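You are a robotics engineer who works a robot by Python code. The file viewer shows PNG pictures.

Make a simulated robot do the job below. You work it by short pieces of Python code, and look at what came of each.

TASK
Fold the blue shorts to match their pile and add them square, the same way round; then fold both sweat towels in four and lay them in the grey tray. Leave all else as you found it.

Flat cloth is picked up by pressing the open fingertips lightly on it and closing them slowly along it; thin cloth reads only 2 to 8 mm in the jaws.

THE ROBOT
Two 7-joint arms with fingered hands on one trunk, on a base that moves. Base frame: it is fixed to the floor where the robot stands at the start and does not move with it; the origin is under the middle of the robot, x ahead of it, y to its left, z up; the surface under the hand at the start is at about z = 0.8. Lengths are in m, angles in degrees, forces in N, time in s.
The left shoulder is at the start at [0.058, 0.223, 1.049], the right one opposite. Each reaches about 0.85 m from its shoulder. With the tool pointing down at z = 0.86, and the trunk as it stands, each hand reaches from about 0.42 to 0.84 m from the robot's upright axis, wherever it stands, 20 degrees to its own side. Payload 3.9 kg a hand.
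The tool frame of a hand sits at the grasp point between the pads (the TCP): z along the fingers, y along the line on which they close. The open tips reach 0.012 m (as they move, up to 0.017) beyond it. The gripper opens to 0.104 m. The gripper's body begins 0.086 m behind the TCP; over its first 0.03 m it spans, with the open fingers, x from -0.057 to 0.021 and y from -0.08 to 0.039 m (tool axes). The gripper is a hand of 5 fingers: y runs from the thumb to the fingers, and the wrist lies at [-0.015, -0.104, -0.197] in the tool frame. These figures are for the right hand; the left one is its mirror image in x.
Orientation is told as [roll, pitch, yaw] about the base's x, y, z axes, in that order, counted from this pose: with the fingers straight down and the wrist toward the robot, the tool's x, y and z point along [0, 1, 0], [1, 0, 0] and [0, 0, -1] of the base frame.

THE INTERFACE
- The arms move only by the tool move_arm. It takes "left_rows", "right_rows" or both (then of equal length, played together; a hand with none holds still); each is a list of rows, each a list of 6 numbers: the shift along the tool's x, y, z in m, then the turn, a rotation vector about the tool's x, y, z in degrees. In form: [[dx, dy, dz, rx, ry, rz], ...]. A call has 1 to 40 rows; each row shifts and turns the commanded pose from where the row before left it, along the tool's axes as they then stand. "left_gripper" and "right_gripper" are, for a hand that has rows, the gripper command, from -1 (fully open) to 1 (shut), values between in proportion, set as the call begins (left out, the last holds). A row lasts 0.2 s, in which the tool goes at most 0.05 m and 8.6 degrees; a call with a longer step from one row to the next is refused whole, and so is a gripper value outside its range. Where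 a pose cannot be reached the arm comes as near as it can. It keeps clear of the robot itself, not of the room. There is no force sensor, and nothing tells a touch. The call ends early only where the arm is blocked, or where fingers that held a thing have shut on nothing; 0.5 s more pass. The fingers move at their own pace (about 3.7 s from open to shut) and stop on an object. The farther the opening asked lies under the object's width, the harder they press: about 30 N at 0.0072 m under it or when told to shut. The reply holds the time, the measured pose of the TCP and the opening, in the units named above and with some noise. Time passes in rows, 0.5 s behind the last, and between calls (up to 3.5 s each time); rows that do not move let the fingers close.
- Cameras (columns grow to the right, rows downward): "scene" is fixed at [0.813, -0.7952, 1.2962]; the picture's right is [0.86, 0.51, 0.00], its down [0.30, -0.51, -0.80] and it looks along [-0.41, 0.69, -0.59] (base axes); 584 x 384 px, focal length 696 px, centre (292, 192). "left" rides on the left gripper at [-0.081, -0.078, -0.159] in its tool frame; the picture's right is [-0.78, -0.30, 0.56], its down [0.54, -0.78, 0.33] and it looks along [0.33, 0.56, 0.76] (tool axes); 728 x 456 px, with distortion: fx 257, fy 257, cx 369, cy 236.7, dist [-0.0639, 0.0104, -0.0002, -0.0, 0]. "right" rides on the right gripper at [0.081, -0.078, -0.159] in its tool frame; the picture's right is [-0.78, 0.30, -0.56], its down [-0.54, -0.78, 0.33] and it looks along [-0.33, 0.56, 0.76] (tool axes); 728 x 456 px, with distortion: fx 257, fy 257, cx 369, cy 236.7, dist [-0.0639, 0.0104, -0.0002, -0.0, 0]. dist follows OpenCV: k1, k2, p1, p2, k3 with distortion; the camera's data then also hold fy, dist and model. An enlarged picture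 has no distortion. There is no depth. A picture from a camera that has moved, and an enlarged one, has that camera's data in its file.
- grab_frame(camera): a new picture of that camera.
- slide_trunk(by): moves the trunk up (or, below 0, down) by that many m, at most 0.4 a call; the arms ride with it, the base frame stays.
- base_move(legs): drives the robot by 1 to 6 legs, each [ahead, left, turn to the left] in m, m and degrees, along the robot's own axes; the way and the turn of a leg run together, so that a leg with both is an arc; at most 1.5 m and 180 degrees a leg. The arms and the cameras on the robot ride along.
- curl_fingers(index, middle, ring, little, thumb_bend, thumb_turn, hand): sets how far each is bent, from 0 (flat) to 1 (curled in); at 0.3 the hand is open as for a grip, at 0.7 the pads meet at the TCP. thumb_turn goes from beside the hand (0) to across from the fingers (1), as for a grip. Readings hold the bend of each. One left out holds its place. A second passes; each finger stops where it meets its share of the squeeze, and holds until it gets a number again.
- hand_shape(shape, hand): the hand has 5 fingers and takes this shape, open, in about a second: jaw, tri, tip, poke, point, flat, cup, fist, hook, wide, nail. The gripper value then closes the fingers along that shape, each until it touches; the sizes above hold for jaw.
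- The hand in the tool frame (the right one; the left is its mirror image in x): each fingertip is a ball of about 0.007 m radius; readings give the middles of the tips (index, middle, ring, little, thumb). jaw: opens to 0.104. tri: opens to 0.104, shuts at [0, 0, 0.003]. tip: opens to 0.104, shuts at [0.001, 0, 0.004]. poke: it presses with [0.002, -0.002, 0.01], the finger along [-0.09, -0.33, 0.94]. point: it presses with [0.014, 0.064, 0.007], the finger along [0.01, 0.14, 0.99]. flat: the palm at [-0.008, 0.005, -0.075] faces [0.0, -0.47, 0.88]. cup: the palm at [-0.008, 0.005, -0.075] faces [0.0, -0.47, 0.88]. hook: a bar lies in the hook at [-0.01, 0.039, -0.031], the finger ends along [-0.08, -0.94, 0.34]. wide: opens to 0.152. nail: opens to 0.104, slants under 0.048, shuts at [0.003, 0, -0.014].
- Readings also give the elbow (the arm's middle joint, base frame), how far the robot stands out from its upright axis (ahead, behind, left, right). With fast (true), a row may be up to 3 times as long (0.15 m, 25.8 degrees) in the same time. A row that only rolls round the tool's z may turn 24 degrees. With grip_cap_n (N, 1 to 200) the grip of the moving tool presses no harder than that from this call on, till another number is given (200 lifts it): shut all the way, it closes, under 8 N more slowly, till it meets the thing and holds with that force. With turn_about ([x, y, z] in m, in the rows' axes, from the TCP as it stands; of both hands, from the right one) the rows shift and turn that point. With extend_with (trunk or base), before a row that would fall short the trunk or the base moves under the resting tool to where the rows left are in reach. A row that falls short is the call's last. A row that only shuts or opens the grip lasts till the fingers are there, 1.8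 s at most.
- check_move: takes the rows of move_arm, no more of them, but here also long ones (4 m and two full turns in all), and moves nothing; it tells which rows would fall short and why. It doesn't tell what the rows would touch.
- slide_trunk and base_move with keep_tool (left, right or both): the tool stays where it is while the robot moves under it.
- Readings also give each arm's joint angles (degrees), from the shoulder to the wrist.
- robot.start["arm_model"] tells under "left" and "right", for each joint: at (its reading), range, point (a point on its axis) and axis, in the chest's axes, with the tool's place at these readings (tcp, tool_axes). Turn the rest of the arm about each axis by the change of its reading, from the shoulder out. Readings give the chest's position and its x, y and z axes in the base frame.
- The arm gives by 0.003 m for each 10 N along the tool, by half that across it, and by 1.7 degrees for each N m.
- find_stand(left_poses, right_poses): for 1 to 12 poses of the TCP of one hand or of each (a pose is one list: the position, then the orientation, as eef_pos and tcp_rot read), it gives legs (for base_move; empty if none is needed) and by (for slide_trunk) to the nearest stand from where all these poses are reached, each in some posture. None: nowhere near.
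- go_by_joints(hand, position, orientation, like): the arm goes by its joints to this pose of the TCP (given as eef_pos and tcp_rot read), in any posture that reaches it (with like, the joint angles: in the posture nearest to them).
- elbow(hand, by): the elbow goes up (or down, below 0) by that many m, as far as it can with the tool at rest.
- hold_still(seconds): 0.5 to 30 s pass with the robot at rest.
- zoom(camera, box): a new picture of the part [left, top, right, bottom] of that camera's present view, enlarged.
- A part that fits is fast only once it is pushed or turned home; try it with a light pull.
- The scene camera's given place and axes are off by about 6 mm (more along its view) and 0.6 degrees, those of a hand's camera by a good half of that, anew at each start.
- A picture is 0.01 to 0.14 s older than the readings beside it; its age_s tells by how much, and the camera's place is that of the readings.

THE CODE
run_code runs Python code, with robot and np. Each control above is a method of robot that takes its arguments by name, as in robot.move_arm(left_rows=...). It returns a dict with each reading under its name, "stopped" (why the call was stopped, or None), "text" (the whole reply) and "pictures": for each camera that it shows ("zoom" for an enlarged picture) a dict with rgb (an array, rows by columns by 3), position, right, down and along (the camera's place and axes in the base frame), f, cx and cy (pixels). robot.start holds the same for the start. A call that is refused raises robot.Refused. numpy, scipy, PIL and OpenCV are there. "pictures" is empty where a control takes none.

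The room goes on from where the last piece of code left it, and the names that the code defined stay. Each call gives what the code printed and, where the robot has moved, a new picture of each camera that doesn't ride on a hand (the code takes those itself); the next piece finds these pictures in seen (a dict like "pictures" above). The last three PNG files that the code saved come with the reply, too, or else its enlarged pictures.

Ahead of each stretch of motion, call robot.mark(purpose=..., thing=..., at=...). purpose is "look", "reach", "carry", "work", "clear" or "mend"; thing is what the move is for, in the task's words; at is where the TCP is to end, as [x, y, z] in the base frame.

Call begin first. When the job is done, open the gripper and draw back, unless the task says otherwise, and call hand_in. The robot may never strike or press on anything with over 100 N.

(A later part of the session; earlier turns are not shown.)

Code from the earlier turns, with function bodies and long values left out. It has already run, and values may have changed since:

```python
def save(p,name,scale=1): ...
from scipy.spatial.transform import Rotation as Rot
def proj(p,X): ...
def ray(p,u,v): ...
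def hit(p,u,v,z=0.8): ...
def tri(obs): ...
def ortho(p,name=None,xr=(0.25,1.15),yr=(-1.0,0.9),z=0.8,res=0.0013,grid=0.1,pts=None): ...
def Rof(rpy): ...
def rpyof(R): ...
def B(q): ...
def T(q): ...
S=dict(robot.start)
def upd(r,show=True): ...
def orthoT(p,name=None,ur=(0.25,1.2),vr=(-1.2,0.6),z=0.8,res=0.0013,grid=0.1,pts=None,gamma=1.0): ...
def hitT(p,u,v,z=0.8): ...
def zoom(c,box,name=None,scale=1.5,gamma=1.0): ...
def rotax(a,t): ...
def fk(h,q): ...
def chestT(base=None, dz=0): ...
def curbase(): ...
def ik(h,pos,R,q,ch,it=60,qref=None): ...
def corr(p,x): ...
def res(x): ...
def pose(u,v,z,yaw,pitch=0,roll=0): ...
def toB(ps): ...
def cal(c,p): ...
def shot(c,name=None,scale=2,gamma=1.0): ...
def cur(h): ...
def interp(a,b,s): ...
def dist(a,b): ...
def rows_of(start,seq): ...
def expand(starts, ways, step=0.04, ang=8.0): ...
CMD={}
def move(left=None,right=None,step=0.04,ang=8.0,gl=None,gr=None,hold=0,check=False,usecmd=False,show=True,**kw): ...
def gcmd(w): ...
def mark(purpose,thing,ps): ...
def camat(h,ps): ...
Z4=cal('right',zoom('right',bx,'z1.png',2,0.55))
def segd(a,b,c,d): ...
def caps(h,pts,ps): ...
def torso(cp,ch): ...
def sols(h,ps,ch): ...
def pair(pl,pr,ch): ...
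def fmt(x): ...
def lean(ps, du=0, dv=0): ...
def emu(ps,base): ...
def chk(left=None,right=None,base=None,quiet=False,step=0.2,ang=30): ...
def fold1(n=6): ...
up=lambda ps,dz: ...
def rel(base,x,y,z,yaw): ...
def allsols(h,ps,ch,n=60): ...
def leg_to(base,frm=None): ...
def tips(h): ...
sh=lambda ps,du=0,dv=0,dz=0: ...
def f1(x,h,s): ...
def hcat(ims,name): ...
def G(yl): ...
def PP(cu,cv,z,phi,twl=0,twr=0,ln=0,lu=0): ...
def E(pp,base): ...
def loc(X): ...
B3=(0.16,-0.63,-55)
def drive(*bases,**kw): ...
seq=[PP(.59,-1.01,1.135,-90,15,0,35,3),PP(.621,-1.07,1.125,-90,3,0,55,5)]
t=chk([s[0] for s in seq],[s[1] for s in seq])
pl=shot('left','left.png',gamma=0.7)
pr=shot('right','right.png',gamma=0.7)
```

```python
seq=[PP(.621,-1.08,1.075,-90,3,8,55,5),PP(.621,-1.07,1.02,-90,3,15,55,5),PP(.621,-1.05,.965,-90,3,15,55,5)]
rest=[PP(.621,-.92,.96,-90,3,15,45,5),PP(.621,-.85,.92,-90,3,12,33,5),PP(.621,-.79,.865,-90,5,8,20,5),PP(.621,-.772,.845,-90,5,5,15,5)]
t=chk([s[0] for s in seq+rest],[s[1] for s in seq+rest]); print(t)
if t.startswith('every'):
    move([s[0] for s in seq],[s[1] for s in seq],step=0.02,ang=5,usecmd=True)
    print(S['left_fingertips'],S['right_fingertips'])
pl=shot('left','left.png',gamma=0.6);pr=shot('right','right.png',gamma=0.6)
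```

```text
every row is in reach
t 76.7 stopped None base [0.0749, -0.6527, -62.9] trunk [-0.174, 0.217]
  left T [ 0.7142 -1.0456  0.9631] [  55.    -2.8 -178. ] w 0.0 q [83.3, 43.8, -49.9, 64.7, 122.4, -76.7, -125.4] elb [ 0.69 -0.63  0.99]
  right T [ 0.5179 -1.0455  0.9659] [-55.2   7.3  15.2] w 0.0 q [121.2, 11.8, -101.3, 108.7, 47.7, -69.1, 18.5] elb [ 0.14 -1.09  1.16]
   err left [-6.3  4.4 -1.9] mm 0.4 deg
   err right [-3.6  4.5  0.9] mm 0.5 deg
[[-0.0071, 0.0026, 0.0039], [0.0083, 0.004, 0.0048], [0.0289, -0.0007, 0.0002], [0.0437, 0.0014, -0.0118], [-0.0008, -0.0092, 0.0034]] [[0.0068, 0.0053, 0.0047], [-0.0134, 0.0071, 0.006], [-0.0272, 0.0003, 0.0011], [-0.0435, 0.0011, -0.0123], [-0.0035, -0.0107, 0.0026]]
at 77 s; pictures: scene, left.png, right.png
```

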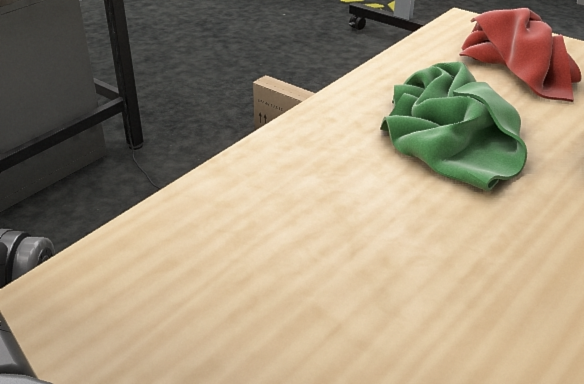

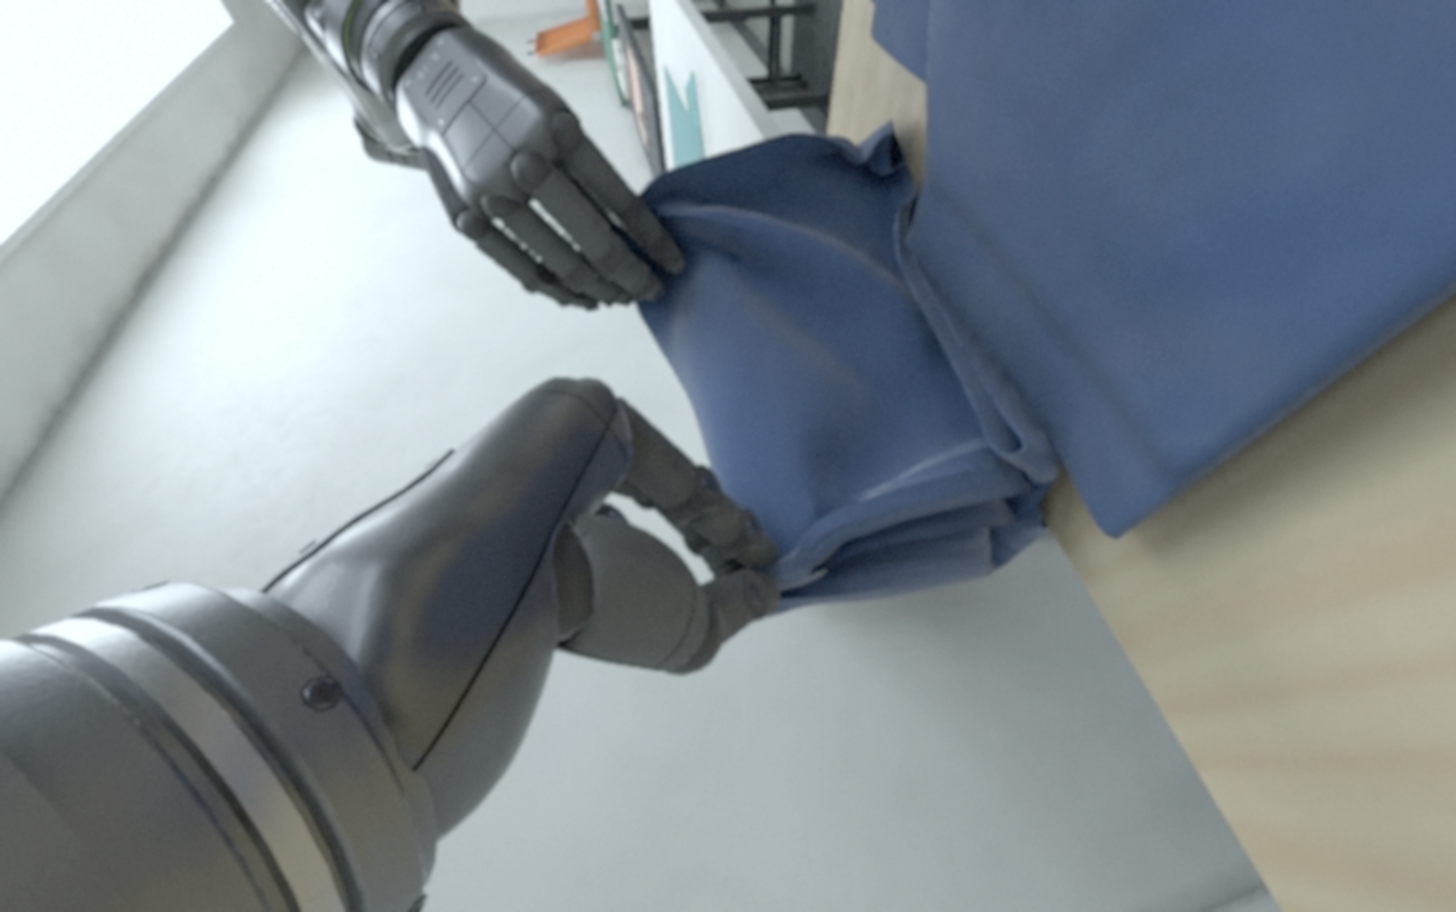

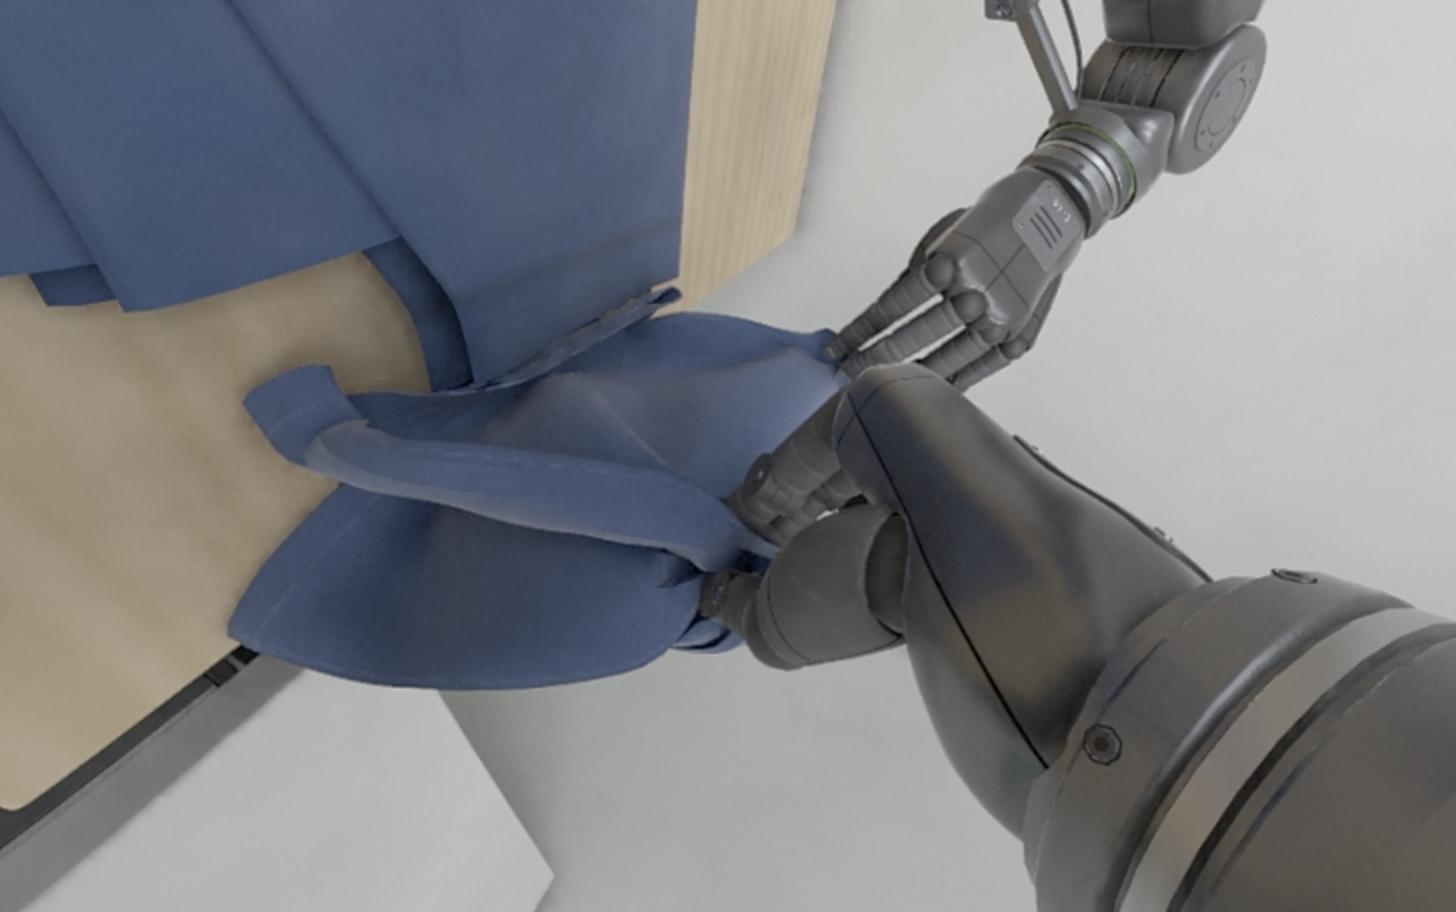

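```python
seq=[PP(.624,-.98,.972,-90,3,15,52,5),PP(.626,-.90,.955,-90,3,14,45,5),PP(.626,-.86,.925,-90,3,12,36,5)]
move([s[0] for s in seq],[s[1] for s in seq],step=0.015,ang=5,usecmd=True)
print(S['left_fingertips'],S['right_fingertips'])
pl=shot('left','left.png',gamma=0.6);pr=shot('right','right.png',gamma=0.6)
```

```text
t 80.3 stopped None base [0.0749, -0.6527, -62.9] trunk [-0.174, 0.217]
  left T [ 0.7193 -0.8552  0.9229] [  36.    -2.1 -177.3] w 0.0 q [76.0, 69.4, -50.8, 86.3, 128.6, -86.9, -115.3] elb [ 0.69 -0.48  1.01]
  right T [ 0.5224 -0.8549  0.9264] [-36.8   0.6  14.5] w 0.0 q [112.9, -6.3, -90.0, 111.7, 51.5, -83.3, 40.8] elb [ 0.23 -1.03  1.12]
   err left [-6.2  4.8 -2.1] mm 0.4 deg
   err right [-4.1  5.1  1.4] mm 0.2 deg
[[-0.0071, 0.0026, 0.0039], [0.0083, 0.004, 0.0048], [0.0289, -0.0007, 0.0002], [0.0437, 0.0014, -0.0118], [-0.0008, -0.0092, 0.0034]] [[0.0068, 0.0053, 0.0047], [-0.0134, 0.0071, 0.006], [-0.0272, 0.0003, 0.0011], [-0.0435, 0.0011, -0.0123], [-0.0035, -0.0107, 0.0026]]
at 81 s; pictures: scene, left.png, right.png
```

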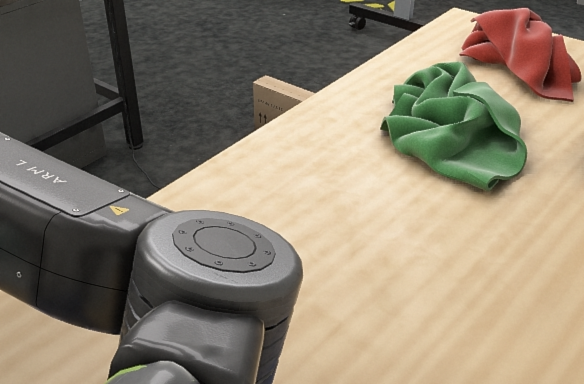

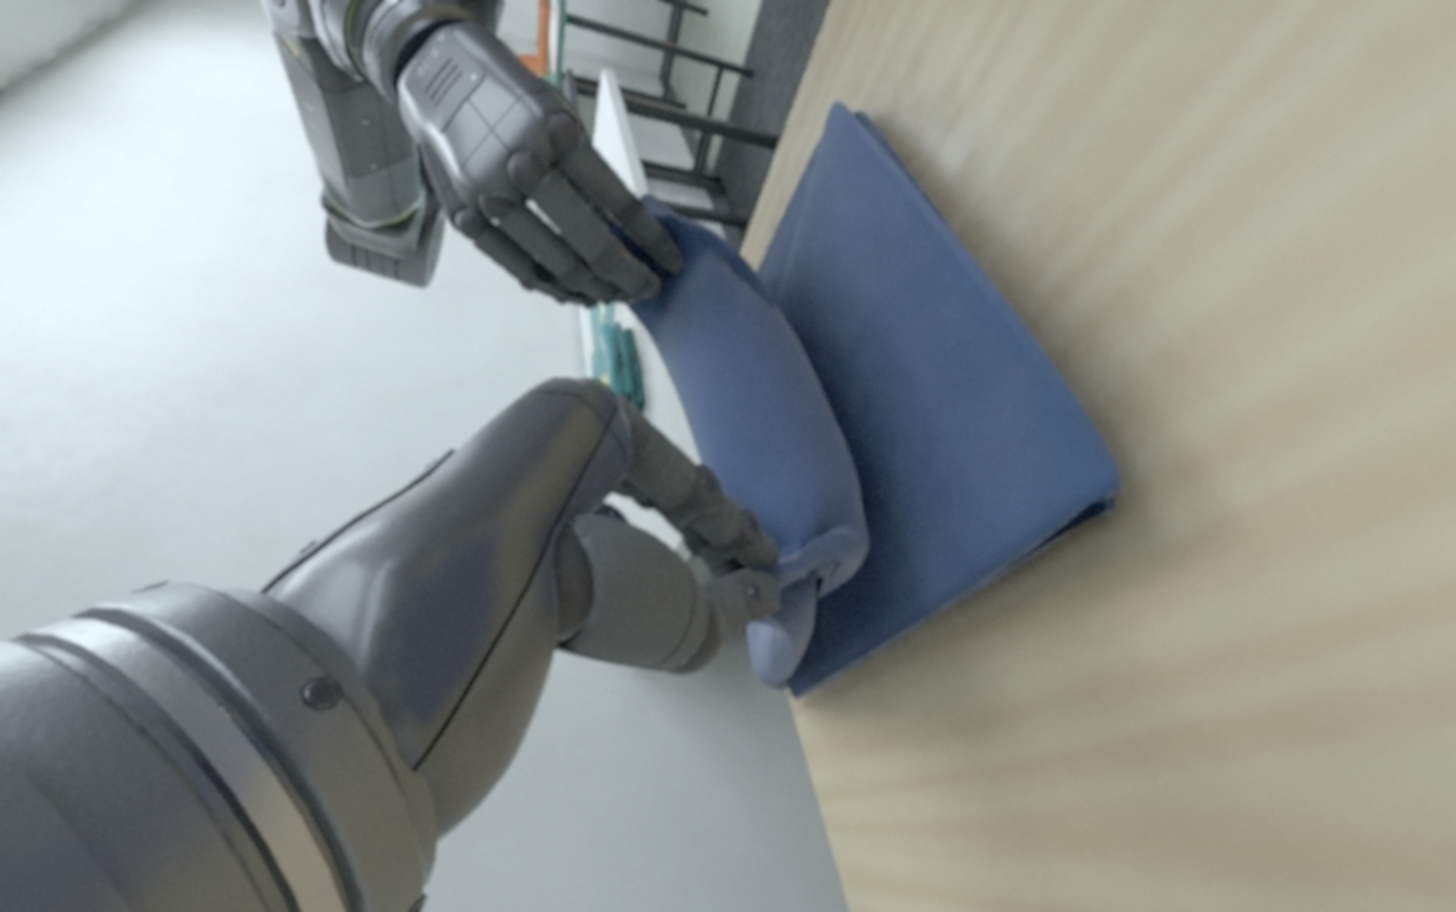

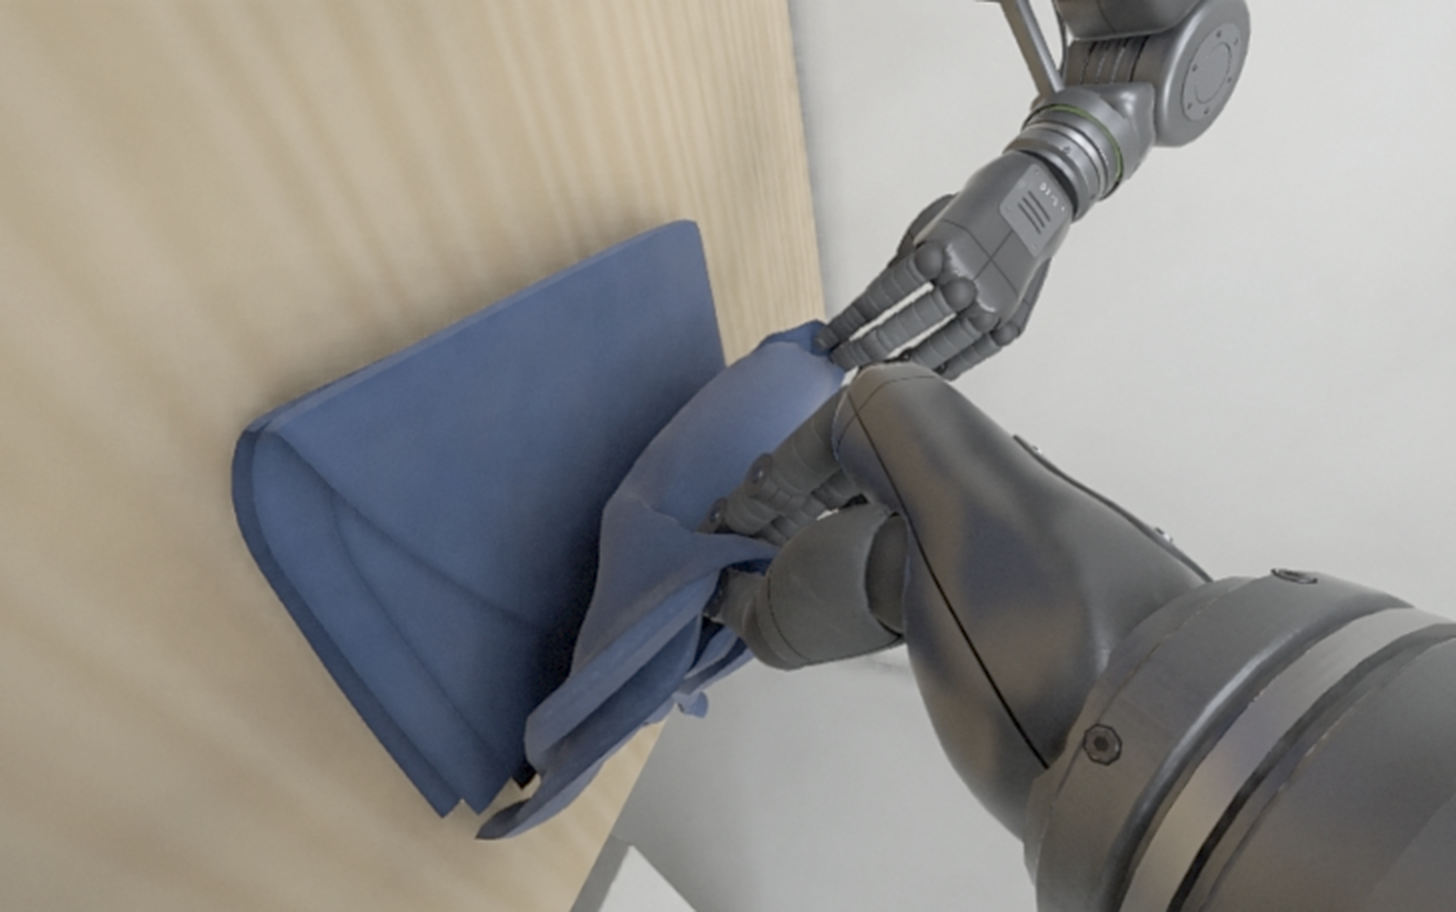

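```python
a=orthoT(pl,None,ur=(0.38,0.85),vr=(-1.12,-0.68),z=0.825,res=0.0007,grid=0.05,gamma=0.6)
b=orthoT(pr,None,ur=(0.38,0.85),vr=(-1.12,-0.68),z=0.825,res=0.0007,grid=0.05,gamma=0.6)
hcat([a,b],'o.png')
for nm,obs in[('far-left',[(pl,1118/2,478/2),(pr,690/2,221/2)]),('near-left',[(pl,838/2,103/2),(pr,267/2,430/2)])]:
    X,e=tri(obs); print(nm,T(X).round(4),e)
```

```text
far-left [ 0.7381 -0.773   0.8238] [array([ 1.6, -1. ]), array([0.5, 0.7])]
near-left [ 0.4648 -0.7641  0.8238] [array([ 0.4, -0.6]), array([1.1, 1. ])]
at 81 s; pictures: o.png
```

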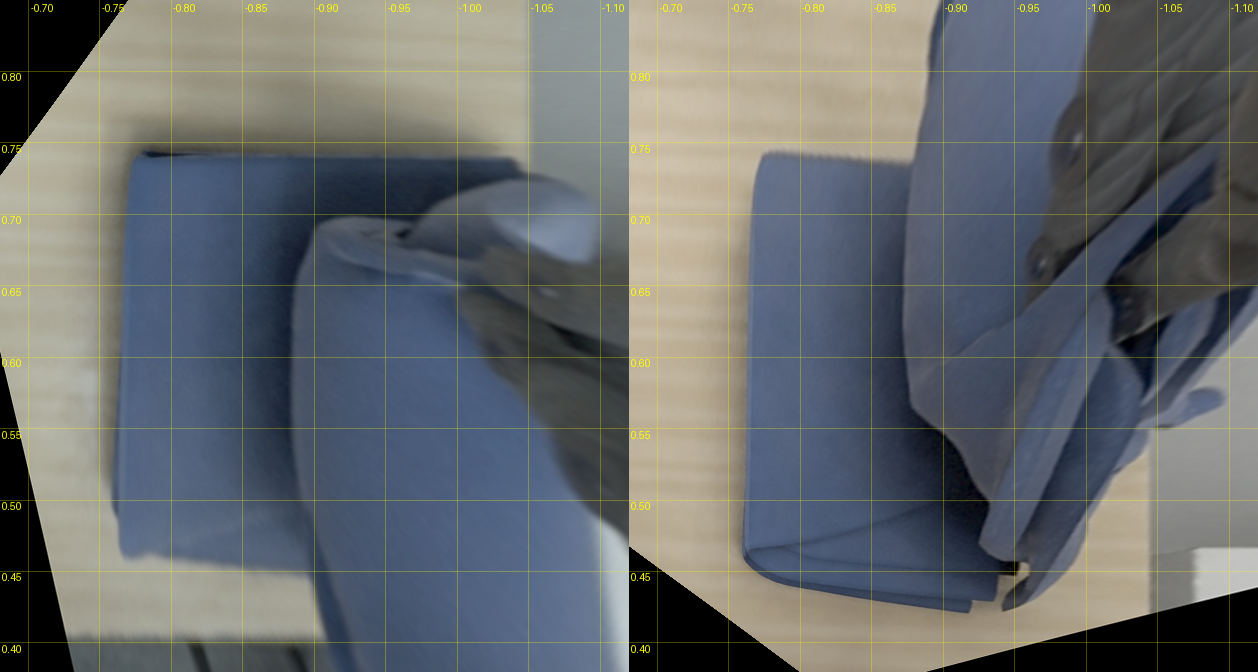

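```python
seq=[PP(.624,-.81,.885,-90,3,10,26,5),PP(.623,-.776,.855,-90,3,6,18,5)]
print(chk([s[0] for s in seq],[s[1] for s in seq]))
move([s[0] for s in seq],[s[1] for s in seq],step=0.012,ang=4,usecmd=True)
print(S['left_fingertips'],S['right_fingertips'])
pl=shot('left','left.png',gamma=0.6);pr=shot('right','right.png',gamma=0.6)
a=orthoT(pl,None,ur=(0.38,0.85),vr=(-1.12,-0.68),z=0.83,res=0.0007,grid=0.05,gamma=0.6)
b=orthoT(pr,None,ur=(0.38,0.85),vr=(-1.12,-0.68),z=0.83,res=0.0007,grid=0.05,gamma=0.6)
hcat([a,b],'o.png')
```

```text
every row is in reach
t 82.9 stopped None base [0.0749, -0.6527, -62.9] trunk [-0.174, 0.217]
  left T [ 0.7152 -0.7713  0.8541] [  18.1   -1.3 -176.9] w 0.0 q [70.4, 75.6, -54.7, 90.3, 124.8, -93.6, -111.6] elb [ 0.68 -0.45  1.01]
  right T [ 0.5192 -0.7715  0.8568] [-18.9  -6.    8.5] w 0.0 q [100.8, -12.3, -93.0, 112.6, 43.1, -81.8, 60.7] elb [ 0.26 -1.02  1.06]
   err left [-7.3  4.7 -0.9] mm 0.5 deg
   err right [-4.3  4.5  1.8] mm 0.4 deg
[[-0.0071, 0.0026, 0.0039], [0.0083, 0.004, 0.0048], [0.0289, -0.0007, 0.0002], [0.0437, 0.0014, -0.0118], [-0.0008, -0.0092, 0.0034]] [[0.0062, 0.004, 0.0051], [-0.0129, 0.0066, 0.0076], [-0.0276, 0.0, -0.0005], [-0.0435, 0.0011, -0.0123], [-0.0052, -0.0104, 0.0033]]
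at 83 s; pictures: scene, left.png, right.png, o.png
```

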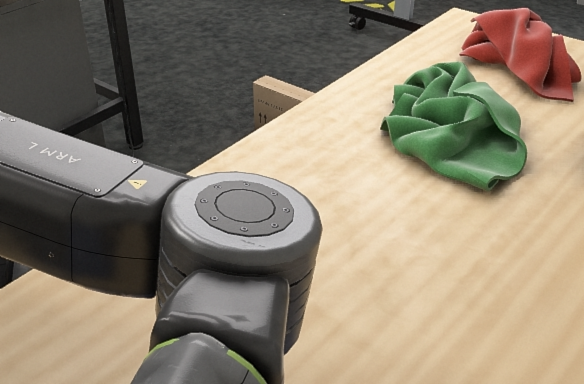

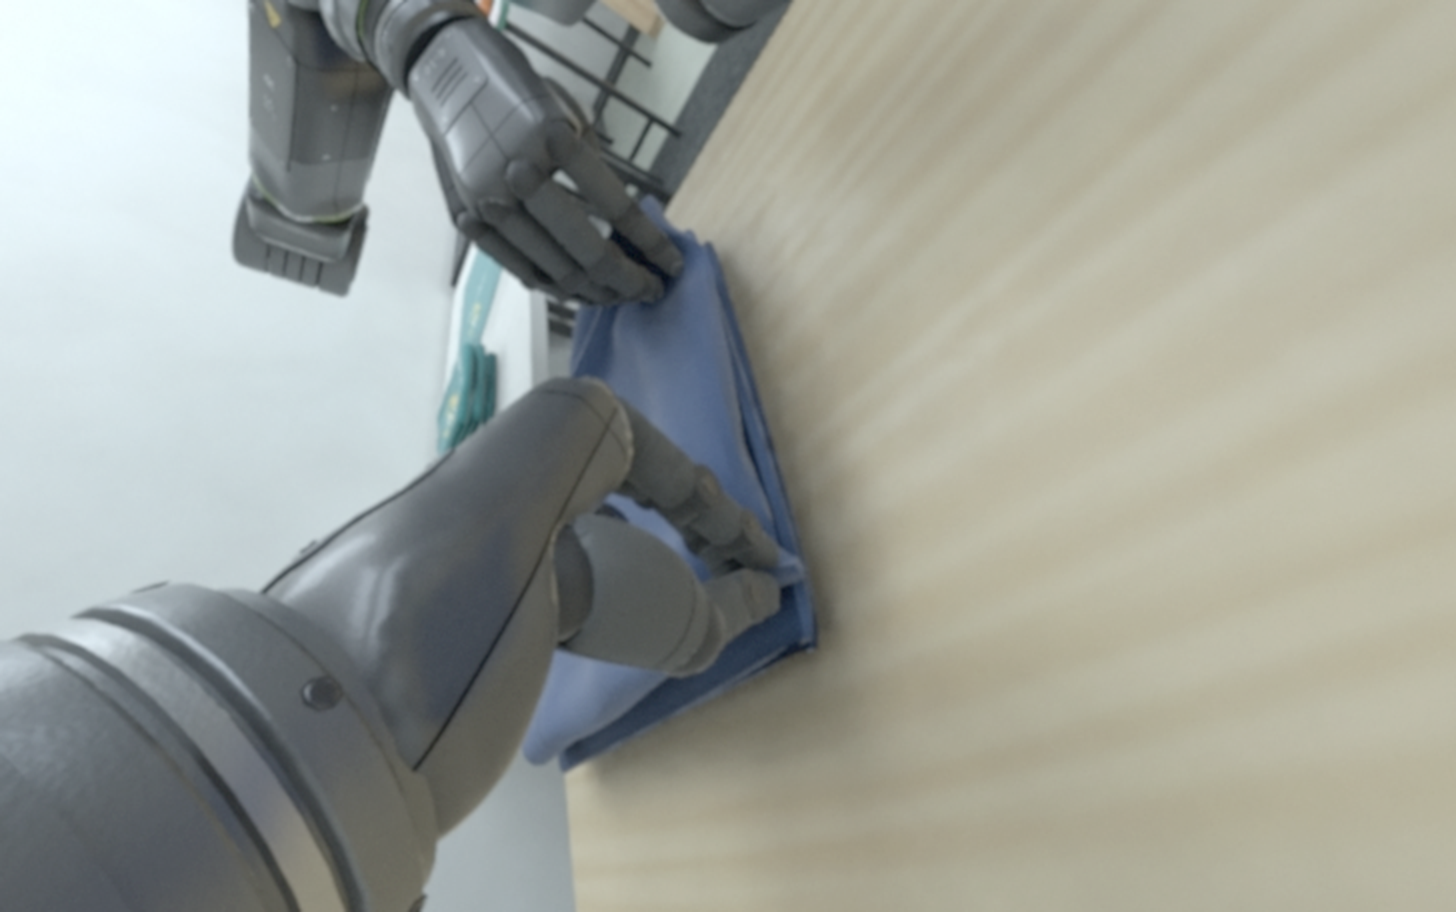

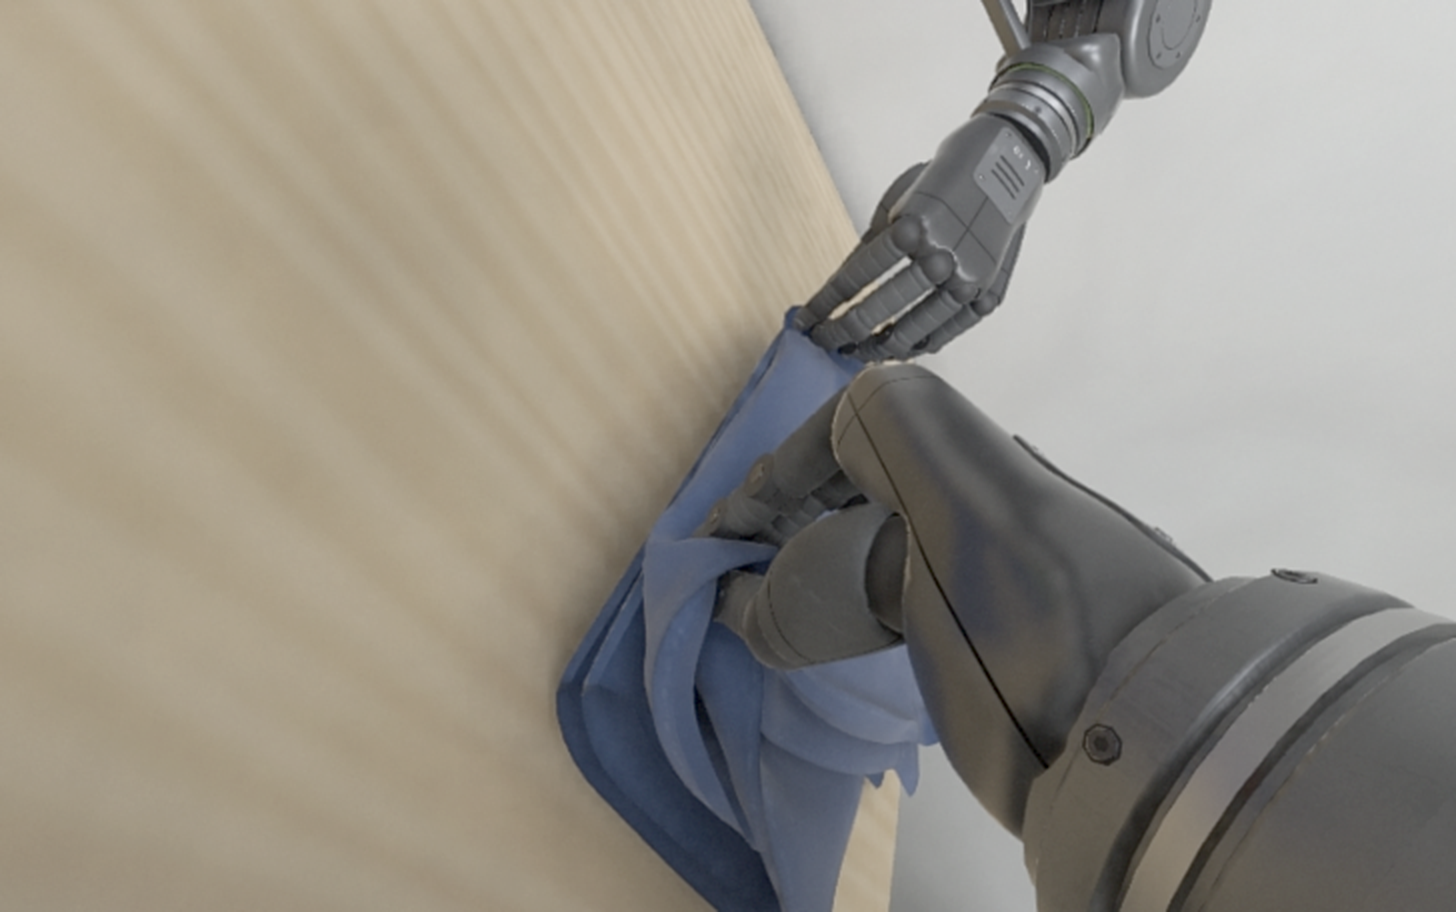

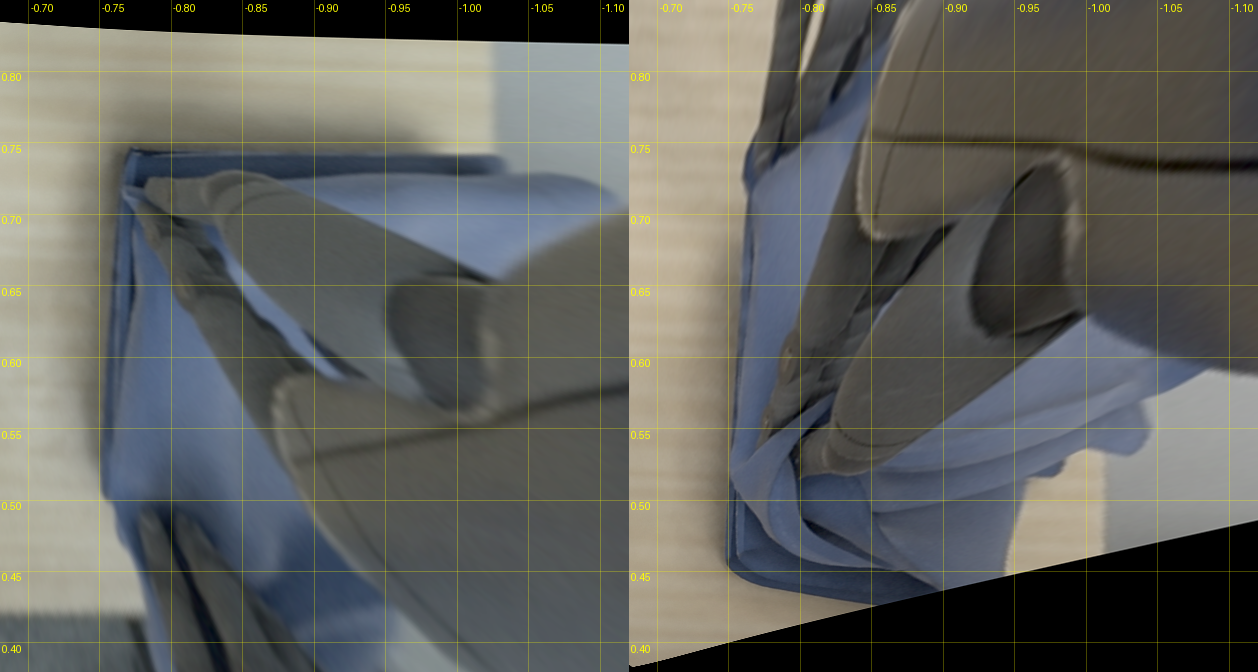

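```python
L0=CMD['left'];R0_=CMD['right']
wr=[sh(R0_,-.028,-.003,.003),sh(R0_,-.05,-.006,.014)]
wl2=[sh(L0,.018,0,.006),sh(L0,.03,0,.03),sh(L0,.03,-.01,.13)]
wr2=[sh(R0_,-.052,-.012,.04),sh(R0_,-.05,-.03,.07),lean(pose(.47,-.88,.99,-10),0,5)]
t=chk([L0,L0]+wl2,wr+wr2); print(t)
if t.startswith('every'):
    mark('clear','blue shorts',wr2[-1])
    move(right=wr,step=[0.004,0.009],gr=gcmd(.045),usecmd=True)
    move(wl2,wr2,step=[0.005,0.02,0.035],gl=gcmd(.04),usecmd=True)
pl=shot('left','left.png',gamma=0.6);pr=shot('right','right.png',gamma=0.6)
a=orthoT(pl,None,ur=(0.38,0.85),vr=(-1.12,-0.68),z=0.835,res=0.0007,grid=0.05,gamma=0.6)
b=orthoT(pr,None,ur=(0.38,0.85),vr=(-1.12,-0.68),z=0.835,res=0.0007,grid=0.05,gamma=0.6)
hcat([a,b],'o.png')
```

```text
every row is in reach
t 85.6 stopped None base [0.0748, -0.6527, -62.9] trunk [-0.174, 0.217]
  left T [ 0.7152 -0.7714  0.8538] [  18.    -1.4 -177. ] w 0.0 q [70.4, 75.5, -54.8, 90.2, 124.8, -93.7, -111.6] elb [ 0.68 -0.45  1.01]
  right T [ 0.4689 -0.7774  0.8697] [-18.7  -6.    8.5] w 0.0452 q [101.6, -7.7, -90.9, 123.8, 44.4, -87.5, 64.3] elb [ 0.25 -1.04  1.06]
   err right [-4.6  4.6  0.7] mm 0.4 deg
t 88.3 stopped None base [0.0748, -0.6527, -62.9] trunk [-0.174, 0.217]
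  left T [ 0.7462 -0.7818  0.9836] [  17.9   -1.3 -177. ] w 0.0398 q [90.2, 66.7, -51.6, 76.1, 124.3, -113.4, -101.5] elb [ 0.7  -0.5   1.04]
  right T [ 0.4648 -0.8756  0.9903] [-4.7 -0.8 -9.8] w 0.045 q [114.6, 8.7, -76.2, 114.1, 74.6, -83.9, 61.1] elb [ 0.16 -1.08  1.14]
   err left [-6.3  4.2 -1.4] mm 0.4 deg
   err right [-5.2  4.4  0.3] mm 0.3 deg
at 88 s; pictures: scene, left.png, right.png, o.png
```

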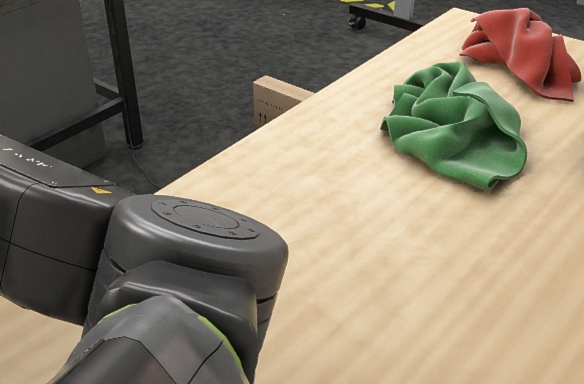

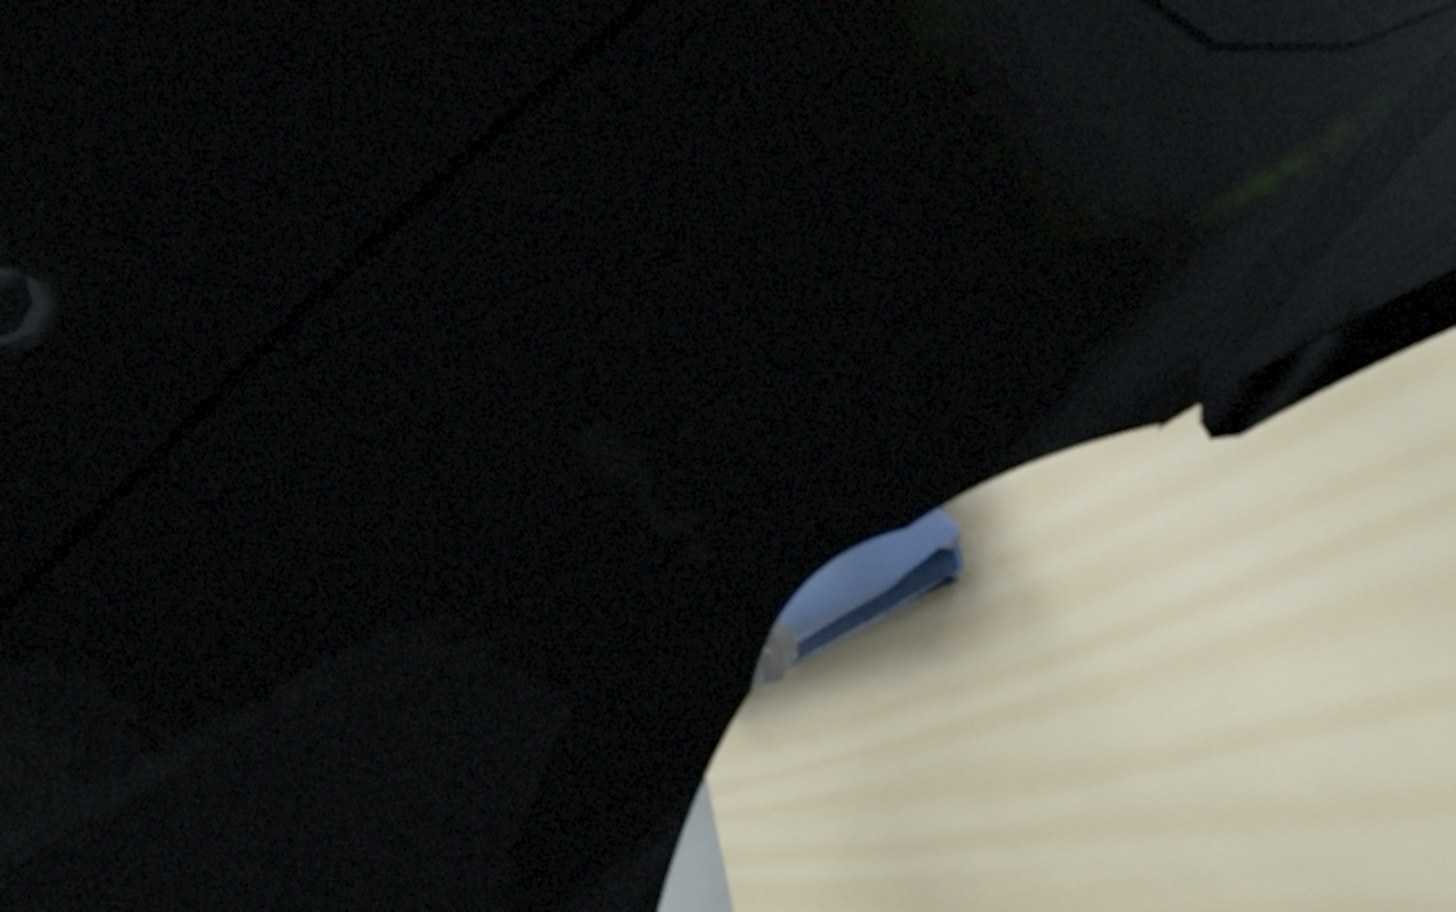

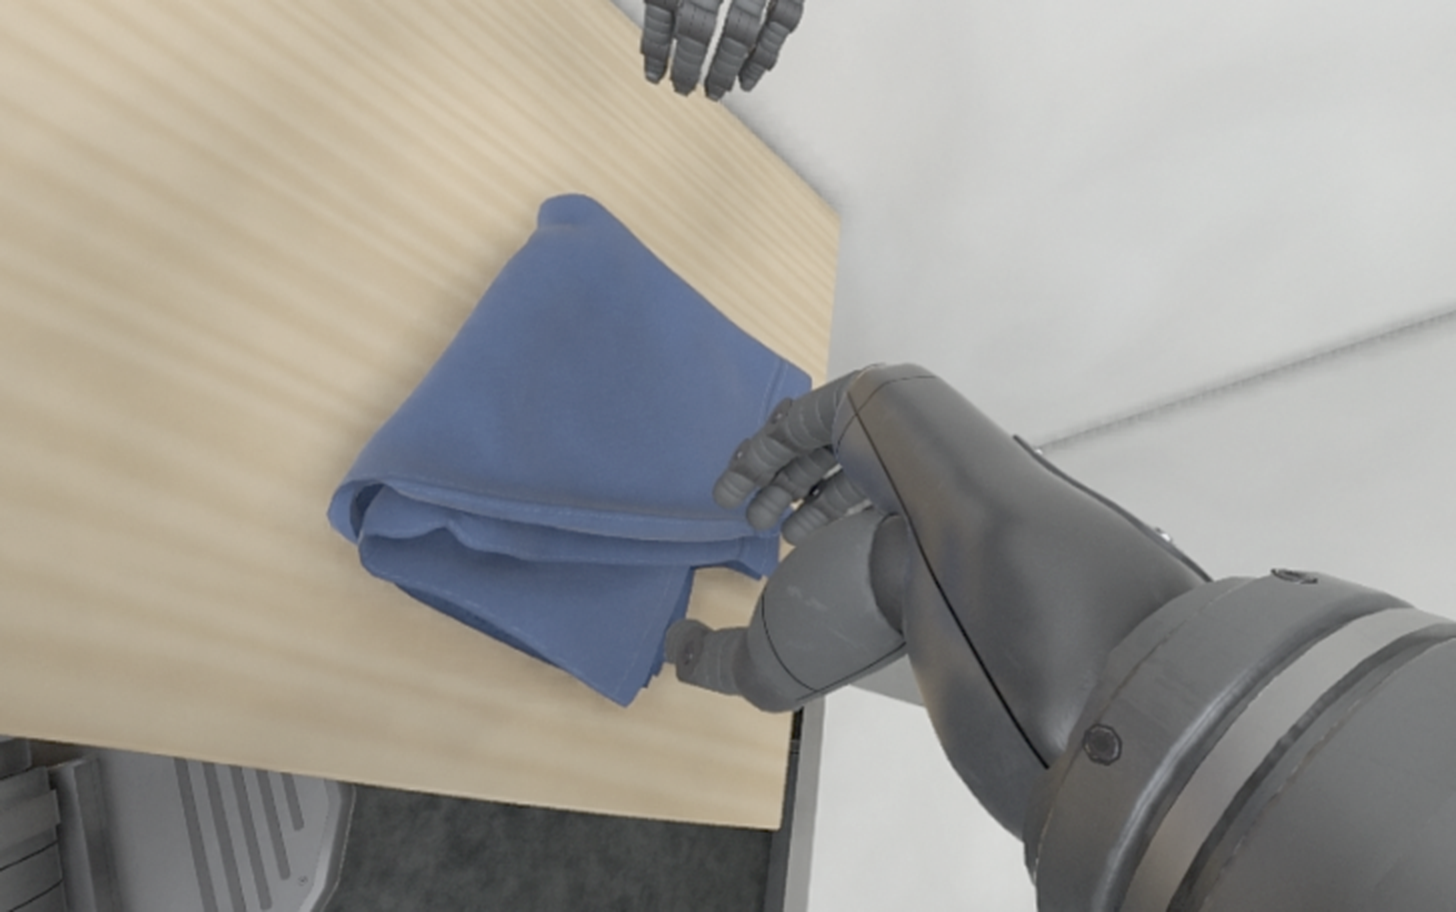

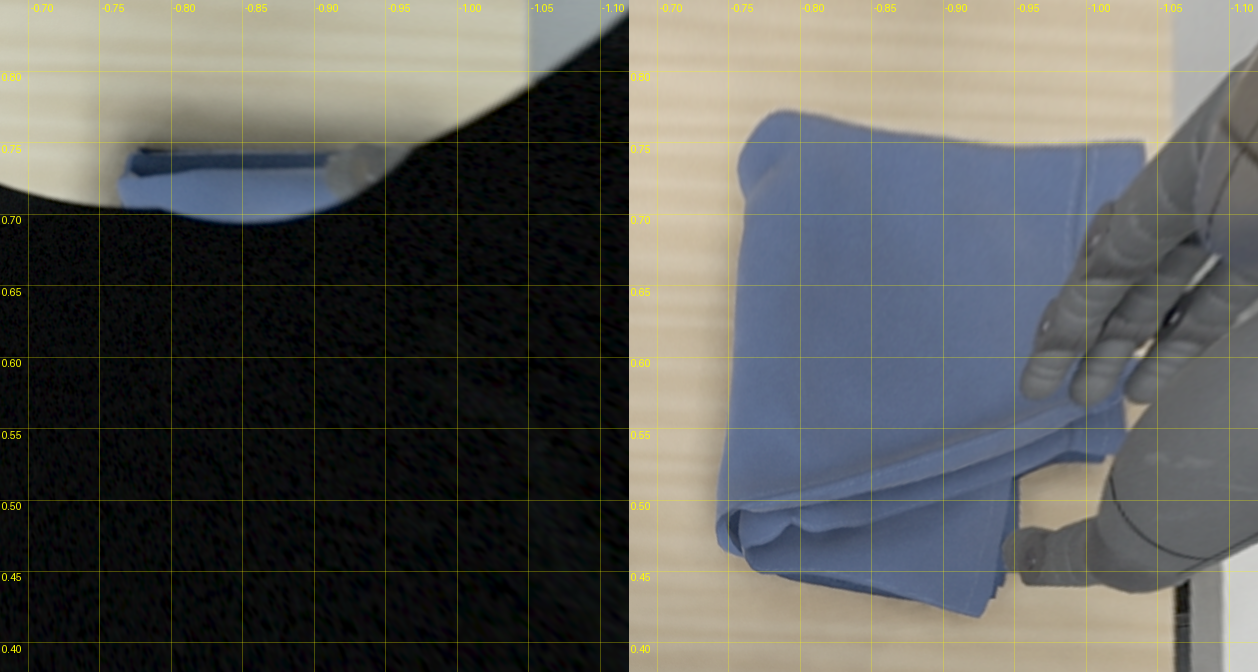

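```python
zr=cal('right',zoom('right',[150,80,420,365],'z1.png',2,0.5))
zr2=cal('right',zoom('right',[155,220,400,365],'z2.png',2,0.5))
a=orthoT(Z4,None,ur=(0.38,0.82),vr=(-1.10,-0.70),z=0.822,res=0.0006,grid=0.05,gamma=0.6)
b=orthoT(zr,None,ur=(0.38,0.82),vr=(-1.10,-0.70),z=0.838,res=0.0006,grid=0.05,gamma=0.6)
hcat([a,b],'o.png')
```

```text
at 88 s; pictures: z1.png, z2.png, o.png
```

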